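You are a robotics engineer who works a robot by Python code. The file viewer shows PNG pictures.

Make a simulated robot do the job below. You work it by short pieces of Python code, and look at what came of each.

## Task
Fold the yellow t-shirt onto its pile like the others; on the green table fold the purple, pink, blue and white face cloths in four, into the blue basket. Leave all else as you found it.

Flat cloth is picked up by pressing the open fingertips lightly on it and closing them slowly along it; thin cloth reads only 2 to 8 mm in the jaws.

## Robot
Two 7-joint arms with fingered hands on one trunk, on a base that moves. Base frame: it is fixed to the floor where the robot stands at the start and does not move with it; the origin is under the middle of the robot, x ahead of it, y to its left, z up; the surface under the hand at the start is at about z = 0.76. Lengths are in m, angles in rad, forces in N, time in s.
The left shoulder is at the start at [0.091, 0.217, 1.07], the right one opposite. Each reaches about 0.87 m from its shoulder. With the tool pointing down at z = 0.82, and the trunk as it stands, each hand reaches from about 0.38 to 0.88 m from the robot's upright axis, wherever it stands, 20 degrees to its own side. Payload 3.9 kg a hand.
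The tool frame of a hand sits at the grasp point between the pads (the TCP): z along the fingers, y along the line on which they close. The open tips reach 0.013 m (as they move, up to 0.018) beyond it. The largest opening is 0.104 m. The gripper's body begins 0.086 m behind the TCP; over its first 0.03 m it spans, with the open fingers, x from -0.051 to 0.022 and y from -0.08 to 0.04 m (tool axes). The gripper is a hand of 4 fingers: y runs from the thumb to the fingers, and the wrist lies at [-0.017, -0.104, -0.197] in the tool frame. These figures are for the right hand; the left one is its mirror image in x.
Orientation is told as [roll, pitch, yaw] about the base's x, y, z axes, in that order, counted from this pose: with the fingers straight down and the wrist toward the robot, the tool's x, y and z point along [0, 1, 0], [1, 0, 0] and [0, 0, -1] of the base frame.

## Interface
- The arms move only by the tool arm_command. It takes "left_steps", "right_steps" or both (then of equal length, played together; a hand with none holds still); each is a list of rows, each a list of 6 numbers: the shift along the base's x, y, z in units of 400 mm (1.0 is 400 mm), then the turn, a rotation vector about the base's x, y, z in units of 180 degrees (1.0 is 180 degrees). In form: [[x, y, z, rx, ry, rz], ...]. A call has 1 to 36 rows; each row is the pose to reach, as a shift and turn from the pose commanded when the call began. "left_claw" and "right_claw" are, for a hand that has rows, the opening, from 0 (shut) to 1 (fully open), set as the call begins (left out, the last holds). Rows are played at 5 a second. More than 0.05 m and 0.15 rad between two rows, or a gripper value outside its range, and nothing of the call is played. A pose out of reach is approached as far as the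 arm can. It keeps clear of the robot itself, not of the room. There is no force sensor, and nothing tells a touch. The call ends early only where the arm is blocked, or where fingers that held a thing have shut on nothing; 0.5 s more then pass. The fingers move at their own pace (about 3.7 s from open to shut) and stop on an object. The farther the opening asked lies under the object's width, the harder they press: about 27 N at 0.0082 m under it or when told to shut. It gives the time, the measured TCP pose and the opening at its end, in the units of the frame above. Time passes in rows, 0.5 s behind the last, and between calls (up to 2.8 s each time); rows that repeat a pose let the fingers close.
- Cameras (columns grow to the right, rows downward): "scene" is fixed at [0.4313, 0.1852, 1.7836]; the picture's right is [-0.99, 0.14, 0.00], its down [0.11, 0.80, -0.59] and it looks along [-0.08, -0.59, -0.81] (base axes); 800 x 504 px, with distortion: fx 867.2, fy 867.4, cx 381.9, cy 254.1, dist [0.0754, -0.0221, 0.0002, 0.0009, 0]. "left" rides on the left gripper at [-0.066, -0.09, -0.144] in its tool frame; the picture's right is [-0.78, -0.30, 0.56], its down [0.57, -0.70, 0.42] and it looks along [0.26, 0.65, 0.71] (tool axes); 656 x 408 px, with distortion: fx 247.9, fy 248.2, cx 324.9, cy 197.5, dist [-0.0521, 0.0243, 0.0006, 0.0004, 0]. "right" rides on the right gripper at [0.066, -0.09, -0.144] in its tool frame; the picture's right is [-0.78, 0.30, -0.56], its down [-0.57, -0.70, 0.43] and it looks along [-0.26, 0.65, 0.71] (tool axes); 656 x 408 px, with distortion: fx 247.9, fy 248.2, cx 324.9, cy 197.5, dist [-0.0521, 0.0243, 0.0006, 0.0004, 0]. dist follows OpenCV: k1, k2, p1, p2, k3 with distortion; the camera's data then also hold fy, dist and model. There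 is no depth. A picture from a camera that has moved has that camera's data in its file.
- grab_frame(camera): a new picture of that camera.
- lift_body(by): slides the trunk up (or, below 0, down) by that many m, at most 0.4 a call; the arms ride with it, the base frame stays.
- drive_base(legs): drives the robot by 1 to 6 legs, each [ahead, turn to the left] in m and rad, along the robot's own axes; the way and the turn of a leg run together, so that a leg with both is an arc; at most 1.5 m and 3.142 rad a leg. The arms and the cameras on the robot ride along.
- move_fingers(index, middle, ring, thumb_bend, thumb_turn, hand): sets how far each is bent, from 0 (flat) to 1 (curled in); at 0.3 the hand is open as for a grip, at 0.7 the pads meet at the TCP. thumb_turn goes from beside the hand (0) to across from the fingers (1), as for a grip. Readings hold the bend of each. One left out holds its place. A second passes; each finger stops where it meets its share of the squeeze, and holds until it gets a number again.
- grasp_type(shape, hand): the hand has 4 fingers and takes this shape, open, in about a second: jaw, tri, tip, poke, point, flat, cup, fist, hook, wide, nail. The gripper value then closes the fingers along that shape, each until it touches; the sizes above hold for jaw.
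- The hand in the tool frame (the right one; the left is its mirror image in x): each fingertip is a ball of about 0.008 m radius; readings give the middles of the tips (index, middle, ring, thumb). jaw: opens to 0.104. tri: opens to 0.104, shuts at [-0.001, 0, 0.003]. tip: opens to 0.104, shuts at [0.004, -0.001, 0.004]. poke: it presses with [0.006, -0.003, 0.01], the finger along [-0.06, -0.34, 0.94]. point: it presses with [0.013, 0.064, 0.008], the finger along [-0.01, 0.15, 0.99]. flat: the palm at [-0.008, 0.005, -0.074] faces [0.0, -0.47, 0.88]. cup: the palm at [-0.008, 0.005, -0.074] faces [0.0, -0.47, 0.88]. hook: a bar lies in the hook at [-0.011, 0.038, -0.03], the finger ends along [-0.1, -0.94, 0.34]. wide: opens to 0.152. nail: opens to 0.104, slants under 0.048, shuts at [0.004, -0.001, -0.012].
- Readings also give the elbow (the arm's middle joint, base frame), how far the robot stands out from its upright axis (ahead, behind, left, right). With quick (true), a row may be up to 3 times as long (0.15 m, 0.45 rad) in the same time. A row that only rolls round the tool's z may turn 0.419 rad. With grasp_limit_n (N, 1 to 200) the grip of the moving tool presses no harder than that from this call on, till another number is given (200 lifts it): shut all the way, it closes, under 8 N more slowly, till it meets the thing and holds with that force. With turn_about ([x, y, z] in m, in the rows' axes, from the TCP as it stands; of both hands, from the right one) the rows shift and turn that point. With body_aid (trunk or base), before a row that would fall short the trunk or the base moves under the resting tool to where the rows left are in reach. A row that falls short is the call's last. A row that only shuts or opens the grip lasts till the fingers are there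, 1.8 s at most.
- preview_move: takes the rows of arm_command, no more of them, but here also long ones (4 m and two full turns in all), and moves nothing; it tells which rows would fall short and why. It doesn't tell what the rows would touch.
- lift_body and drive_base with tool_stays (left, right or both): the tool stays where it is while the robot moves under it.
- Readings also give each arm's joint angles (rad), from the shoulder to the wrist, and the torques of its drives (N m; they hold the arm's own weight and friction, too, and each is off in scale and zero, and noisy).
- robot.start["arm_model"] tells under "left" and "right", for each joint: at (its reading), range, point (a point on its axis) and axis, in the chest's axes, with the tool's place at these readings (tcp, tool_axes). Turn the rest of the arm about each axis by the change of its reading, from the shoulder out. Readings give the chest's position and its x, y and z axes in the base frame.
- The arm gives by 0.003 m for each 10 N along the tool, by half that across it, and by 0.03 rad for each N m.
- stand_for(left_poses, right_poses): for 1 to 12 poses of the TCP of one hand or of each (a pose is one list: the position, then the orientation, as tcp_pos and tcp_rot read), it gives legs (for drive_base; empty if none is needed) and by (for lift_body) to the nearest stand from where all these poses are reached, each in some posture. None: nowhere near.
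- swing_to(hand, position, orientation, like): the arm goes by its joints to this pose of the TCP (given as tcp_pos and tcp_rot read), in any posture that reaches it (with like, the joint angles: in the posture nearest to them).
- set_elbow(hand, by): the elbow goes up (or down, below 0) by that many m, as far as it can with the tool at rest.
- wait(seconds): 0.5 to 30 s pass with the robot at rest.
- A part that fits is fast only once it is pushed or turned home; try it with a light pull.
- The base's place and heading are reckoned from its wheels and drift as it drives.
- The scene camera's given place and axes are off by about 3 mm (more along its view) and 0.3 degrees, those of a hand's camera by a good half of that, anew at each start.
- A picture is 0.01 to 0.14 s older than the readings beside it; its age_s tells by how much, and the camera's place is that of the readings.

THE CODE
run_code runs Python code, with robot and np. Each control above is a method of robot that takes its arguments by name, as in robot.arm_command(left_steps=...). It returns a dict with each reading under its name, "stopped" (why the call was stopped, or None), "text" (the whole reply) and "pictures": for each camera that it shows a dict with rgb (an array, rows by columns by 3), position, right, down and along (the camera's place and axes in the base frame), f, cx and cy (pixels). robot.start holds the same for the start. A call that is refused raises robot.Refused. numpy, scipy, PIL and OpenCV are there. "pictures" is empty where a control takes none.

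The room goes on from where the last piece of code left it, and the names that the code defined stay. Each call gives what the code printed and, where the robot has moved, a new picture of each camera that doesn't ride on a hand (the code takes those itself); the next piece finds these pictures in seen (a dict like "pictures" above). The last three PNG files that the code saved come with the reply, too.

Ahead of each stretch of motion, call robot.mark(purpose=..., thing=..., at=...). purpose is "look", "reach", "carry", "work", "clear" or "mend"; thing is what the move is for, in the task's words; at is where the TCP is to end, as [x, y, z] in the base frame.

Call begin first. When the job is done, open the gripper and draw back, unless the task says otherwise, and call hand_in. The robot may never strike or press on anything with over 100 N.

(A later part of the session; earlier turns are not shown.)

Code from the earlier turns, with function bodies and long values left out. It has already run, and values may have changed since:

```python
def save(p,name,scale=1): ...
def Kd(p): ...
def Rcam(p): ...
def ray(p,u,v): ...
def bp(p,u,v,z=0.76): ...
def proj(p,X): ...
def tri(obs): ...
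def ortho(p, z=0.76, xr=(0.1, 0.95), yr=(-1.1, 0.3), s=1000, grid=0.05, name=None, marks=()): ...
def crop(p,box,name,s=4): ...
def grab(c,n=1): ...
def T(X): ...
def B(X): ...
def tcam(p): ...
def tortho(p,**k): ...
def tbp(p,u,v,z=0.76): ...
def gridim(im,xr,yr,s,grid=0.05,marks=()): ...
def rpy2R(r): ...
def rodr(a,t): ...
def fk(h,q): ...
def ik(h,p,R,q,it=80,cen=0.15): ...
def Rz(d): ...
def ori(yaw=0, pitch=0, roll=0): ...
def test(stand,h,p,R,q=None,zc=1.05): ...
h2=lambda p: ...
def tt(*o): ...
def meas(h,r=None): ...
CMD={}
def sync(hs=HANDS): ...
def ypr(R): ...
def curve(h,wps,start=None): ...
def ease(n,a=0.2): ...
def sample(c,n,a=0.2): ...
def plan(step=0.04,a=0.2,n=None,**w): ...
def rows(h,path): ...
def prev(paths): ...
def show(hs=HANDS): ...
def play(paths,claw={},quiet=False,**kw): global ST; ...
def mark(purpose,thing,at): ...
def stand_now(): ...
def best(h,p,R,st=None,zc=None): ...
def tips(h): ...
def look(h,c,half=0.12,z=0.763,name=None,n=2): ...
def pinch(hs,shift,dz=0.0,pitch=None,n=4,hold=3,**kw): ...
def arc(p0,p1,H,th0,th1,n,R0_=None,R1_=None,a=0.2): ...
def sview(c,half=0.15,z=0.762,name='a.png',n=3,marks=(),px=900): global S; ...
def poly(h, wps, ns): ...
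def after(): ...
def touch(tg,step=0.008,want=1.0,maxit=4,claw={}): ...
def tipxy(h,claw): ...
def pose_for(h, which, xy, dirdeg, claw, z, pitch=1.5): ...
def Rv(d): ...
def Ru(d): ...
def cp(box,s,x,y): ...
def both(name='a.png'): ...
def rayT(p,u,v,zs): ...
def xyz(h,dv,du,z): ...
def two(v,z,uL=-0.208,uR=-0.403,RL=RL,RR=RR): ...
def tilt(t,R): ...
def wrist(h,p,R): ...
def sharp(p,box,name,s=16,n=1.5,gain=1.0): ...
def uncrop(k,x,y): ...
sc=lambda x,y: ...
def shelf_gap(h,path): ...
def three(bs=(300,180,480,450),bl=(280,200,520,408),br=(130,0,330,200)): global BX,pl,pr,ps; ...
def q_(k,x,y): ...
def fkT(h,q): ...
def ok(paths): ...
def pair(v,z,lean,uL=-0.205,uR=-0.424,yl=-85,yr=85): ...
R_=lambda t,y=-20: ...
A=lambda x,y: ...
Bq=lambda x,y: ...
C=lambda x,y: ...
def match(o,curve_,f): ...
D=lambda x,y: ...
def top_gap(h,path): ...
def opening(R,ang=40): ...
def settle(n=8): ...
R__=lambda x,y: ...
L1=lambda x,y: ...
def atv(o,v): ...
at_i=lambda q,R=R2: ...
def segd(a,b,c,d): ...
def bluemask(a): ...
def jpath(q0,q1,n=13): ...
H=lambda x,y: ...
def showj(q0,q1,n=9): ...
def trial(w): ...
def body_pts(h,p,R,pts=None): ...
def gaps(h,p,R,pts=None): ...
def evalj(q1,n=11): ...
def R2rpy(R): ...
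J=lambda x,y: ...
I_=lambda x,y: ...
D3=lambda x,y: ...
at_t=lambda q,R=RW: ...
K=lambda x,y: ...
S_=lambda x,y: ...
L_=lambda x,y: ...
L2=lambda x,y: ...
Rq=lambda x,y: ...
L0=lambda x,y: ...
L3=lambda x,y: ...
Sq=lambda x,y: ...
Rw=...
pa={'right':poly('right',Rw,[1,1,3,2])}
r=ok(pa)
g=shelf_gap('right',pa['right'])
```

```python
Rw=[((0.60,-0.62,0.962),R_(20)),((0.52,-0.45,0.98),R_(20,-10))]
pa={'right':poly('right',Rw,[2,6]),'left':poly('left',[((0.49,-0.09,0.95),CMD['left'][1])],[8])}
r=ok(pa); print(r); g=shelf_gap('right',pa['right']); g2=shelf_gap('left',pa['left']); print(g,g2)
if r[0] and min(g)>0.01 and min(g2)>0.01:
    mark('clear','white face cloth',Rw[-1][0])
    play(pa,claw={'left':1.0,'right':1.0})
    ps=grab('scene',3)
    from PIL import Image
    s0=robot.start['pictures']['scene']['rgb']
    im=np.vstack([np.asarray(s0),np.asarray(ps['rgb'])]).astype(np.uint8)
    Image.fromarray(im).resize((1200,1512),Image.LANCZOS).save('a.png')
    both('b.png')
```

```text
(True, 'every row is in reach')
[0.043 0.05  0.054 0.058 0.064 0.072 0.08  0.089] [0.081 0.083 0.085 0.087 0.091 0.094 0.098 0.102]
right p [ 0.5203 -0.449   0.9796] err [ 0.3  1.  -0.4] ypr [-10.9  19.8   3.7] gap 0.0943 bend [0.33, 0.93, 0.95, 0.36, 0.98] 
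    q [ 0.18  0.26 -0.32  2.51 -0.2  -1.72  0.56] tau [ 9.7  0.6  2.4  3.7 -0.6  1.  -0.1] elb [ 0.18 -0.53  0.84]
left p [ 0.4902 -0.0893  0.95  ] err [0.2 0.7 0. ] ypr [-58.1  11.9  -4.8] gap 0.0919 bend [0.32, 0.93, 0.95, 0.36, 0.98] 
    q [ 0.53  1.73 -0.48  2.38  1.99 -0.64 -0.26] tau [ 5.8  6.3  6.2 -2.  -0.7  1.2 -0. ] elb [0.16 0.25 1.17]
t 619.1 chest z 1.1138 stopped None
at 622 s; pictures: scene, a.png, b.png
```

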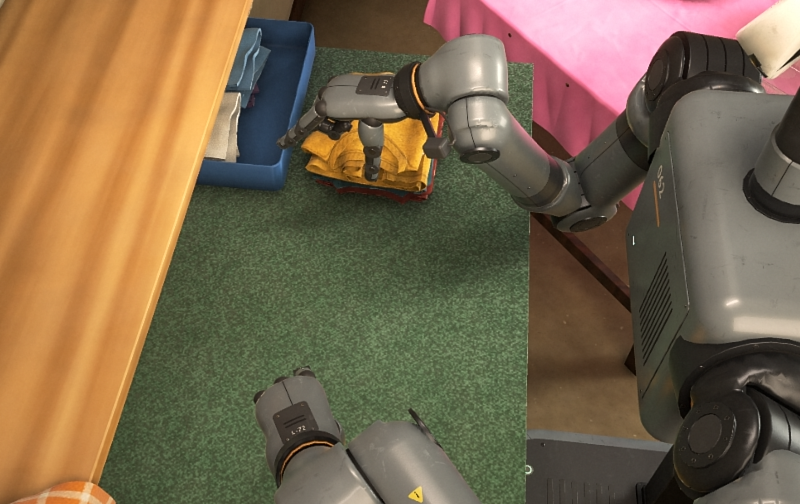

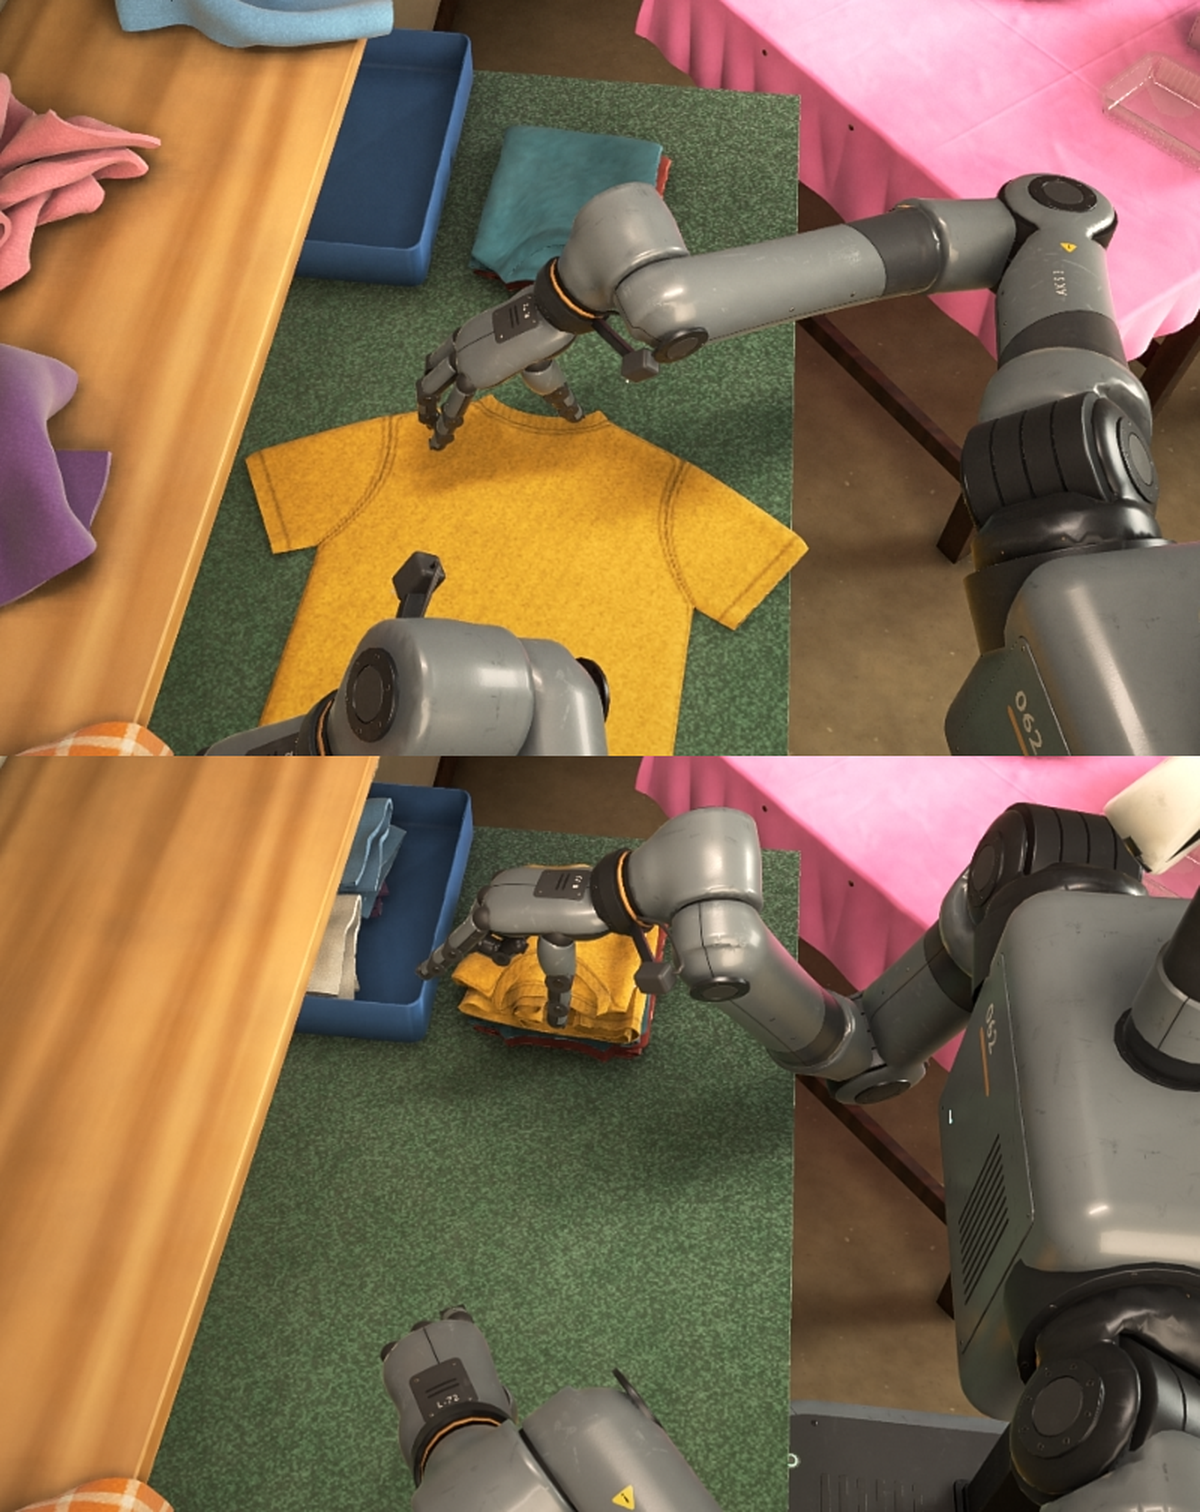

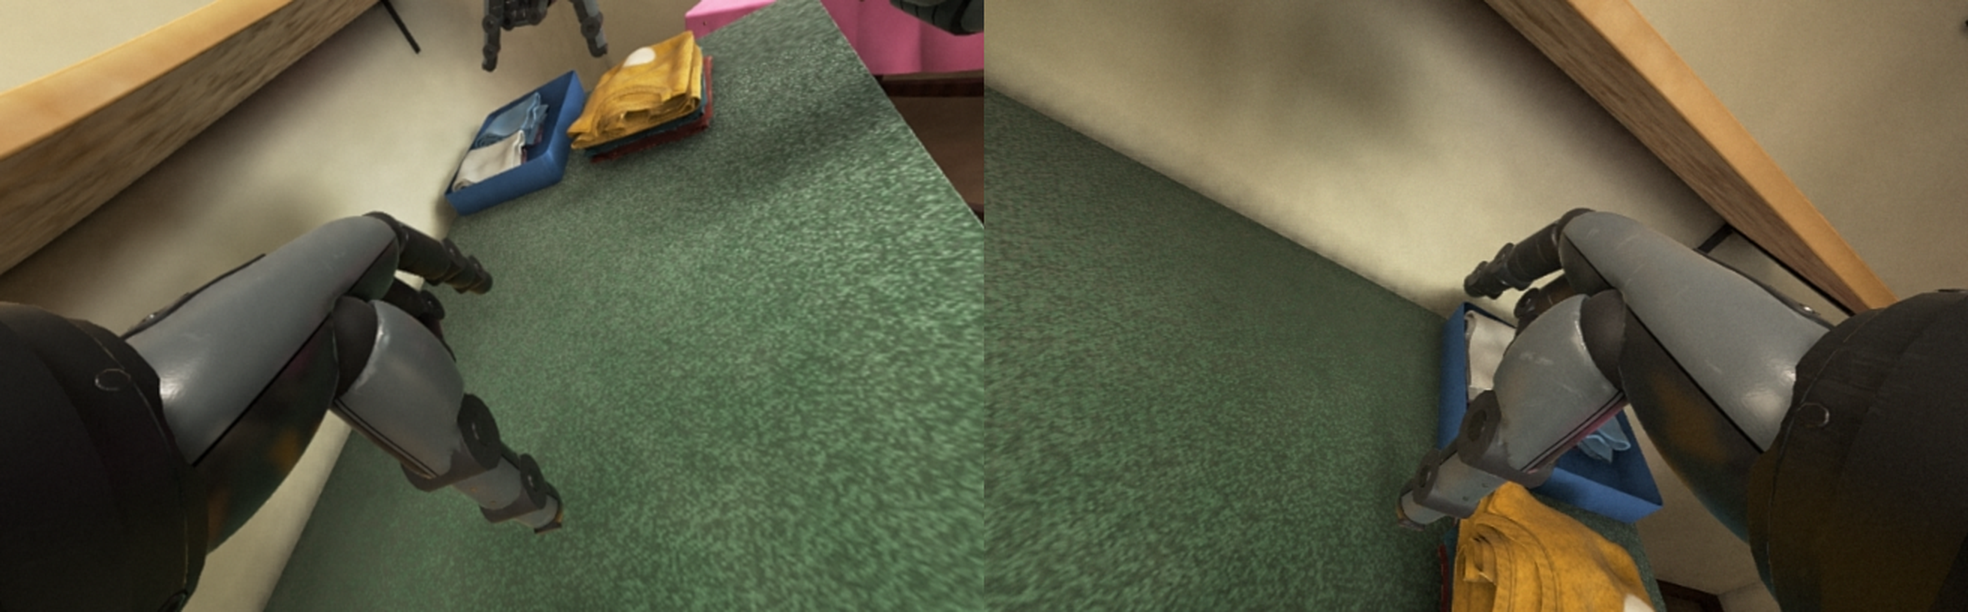

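Request:
hand_in()

```text
Handed in.
```

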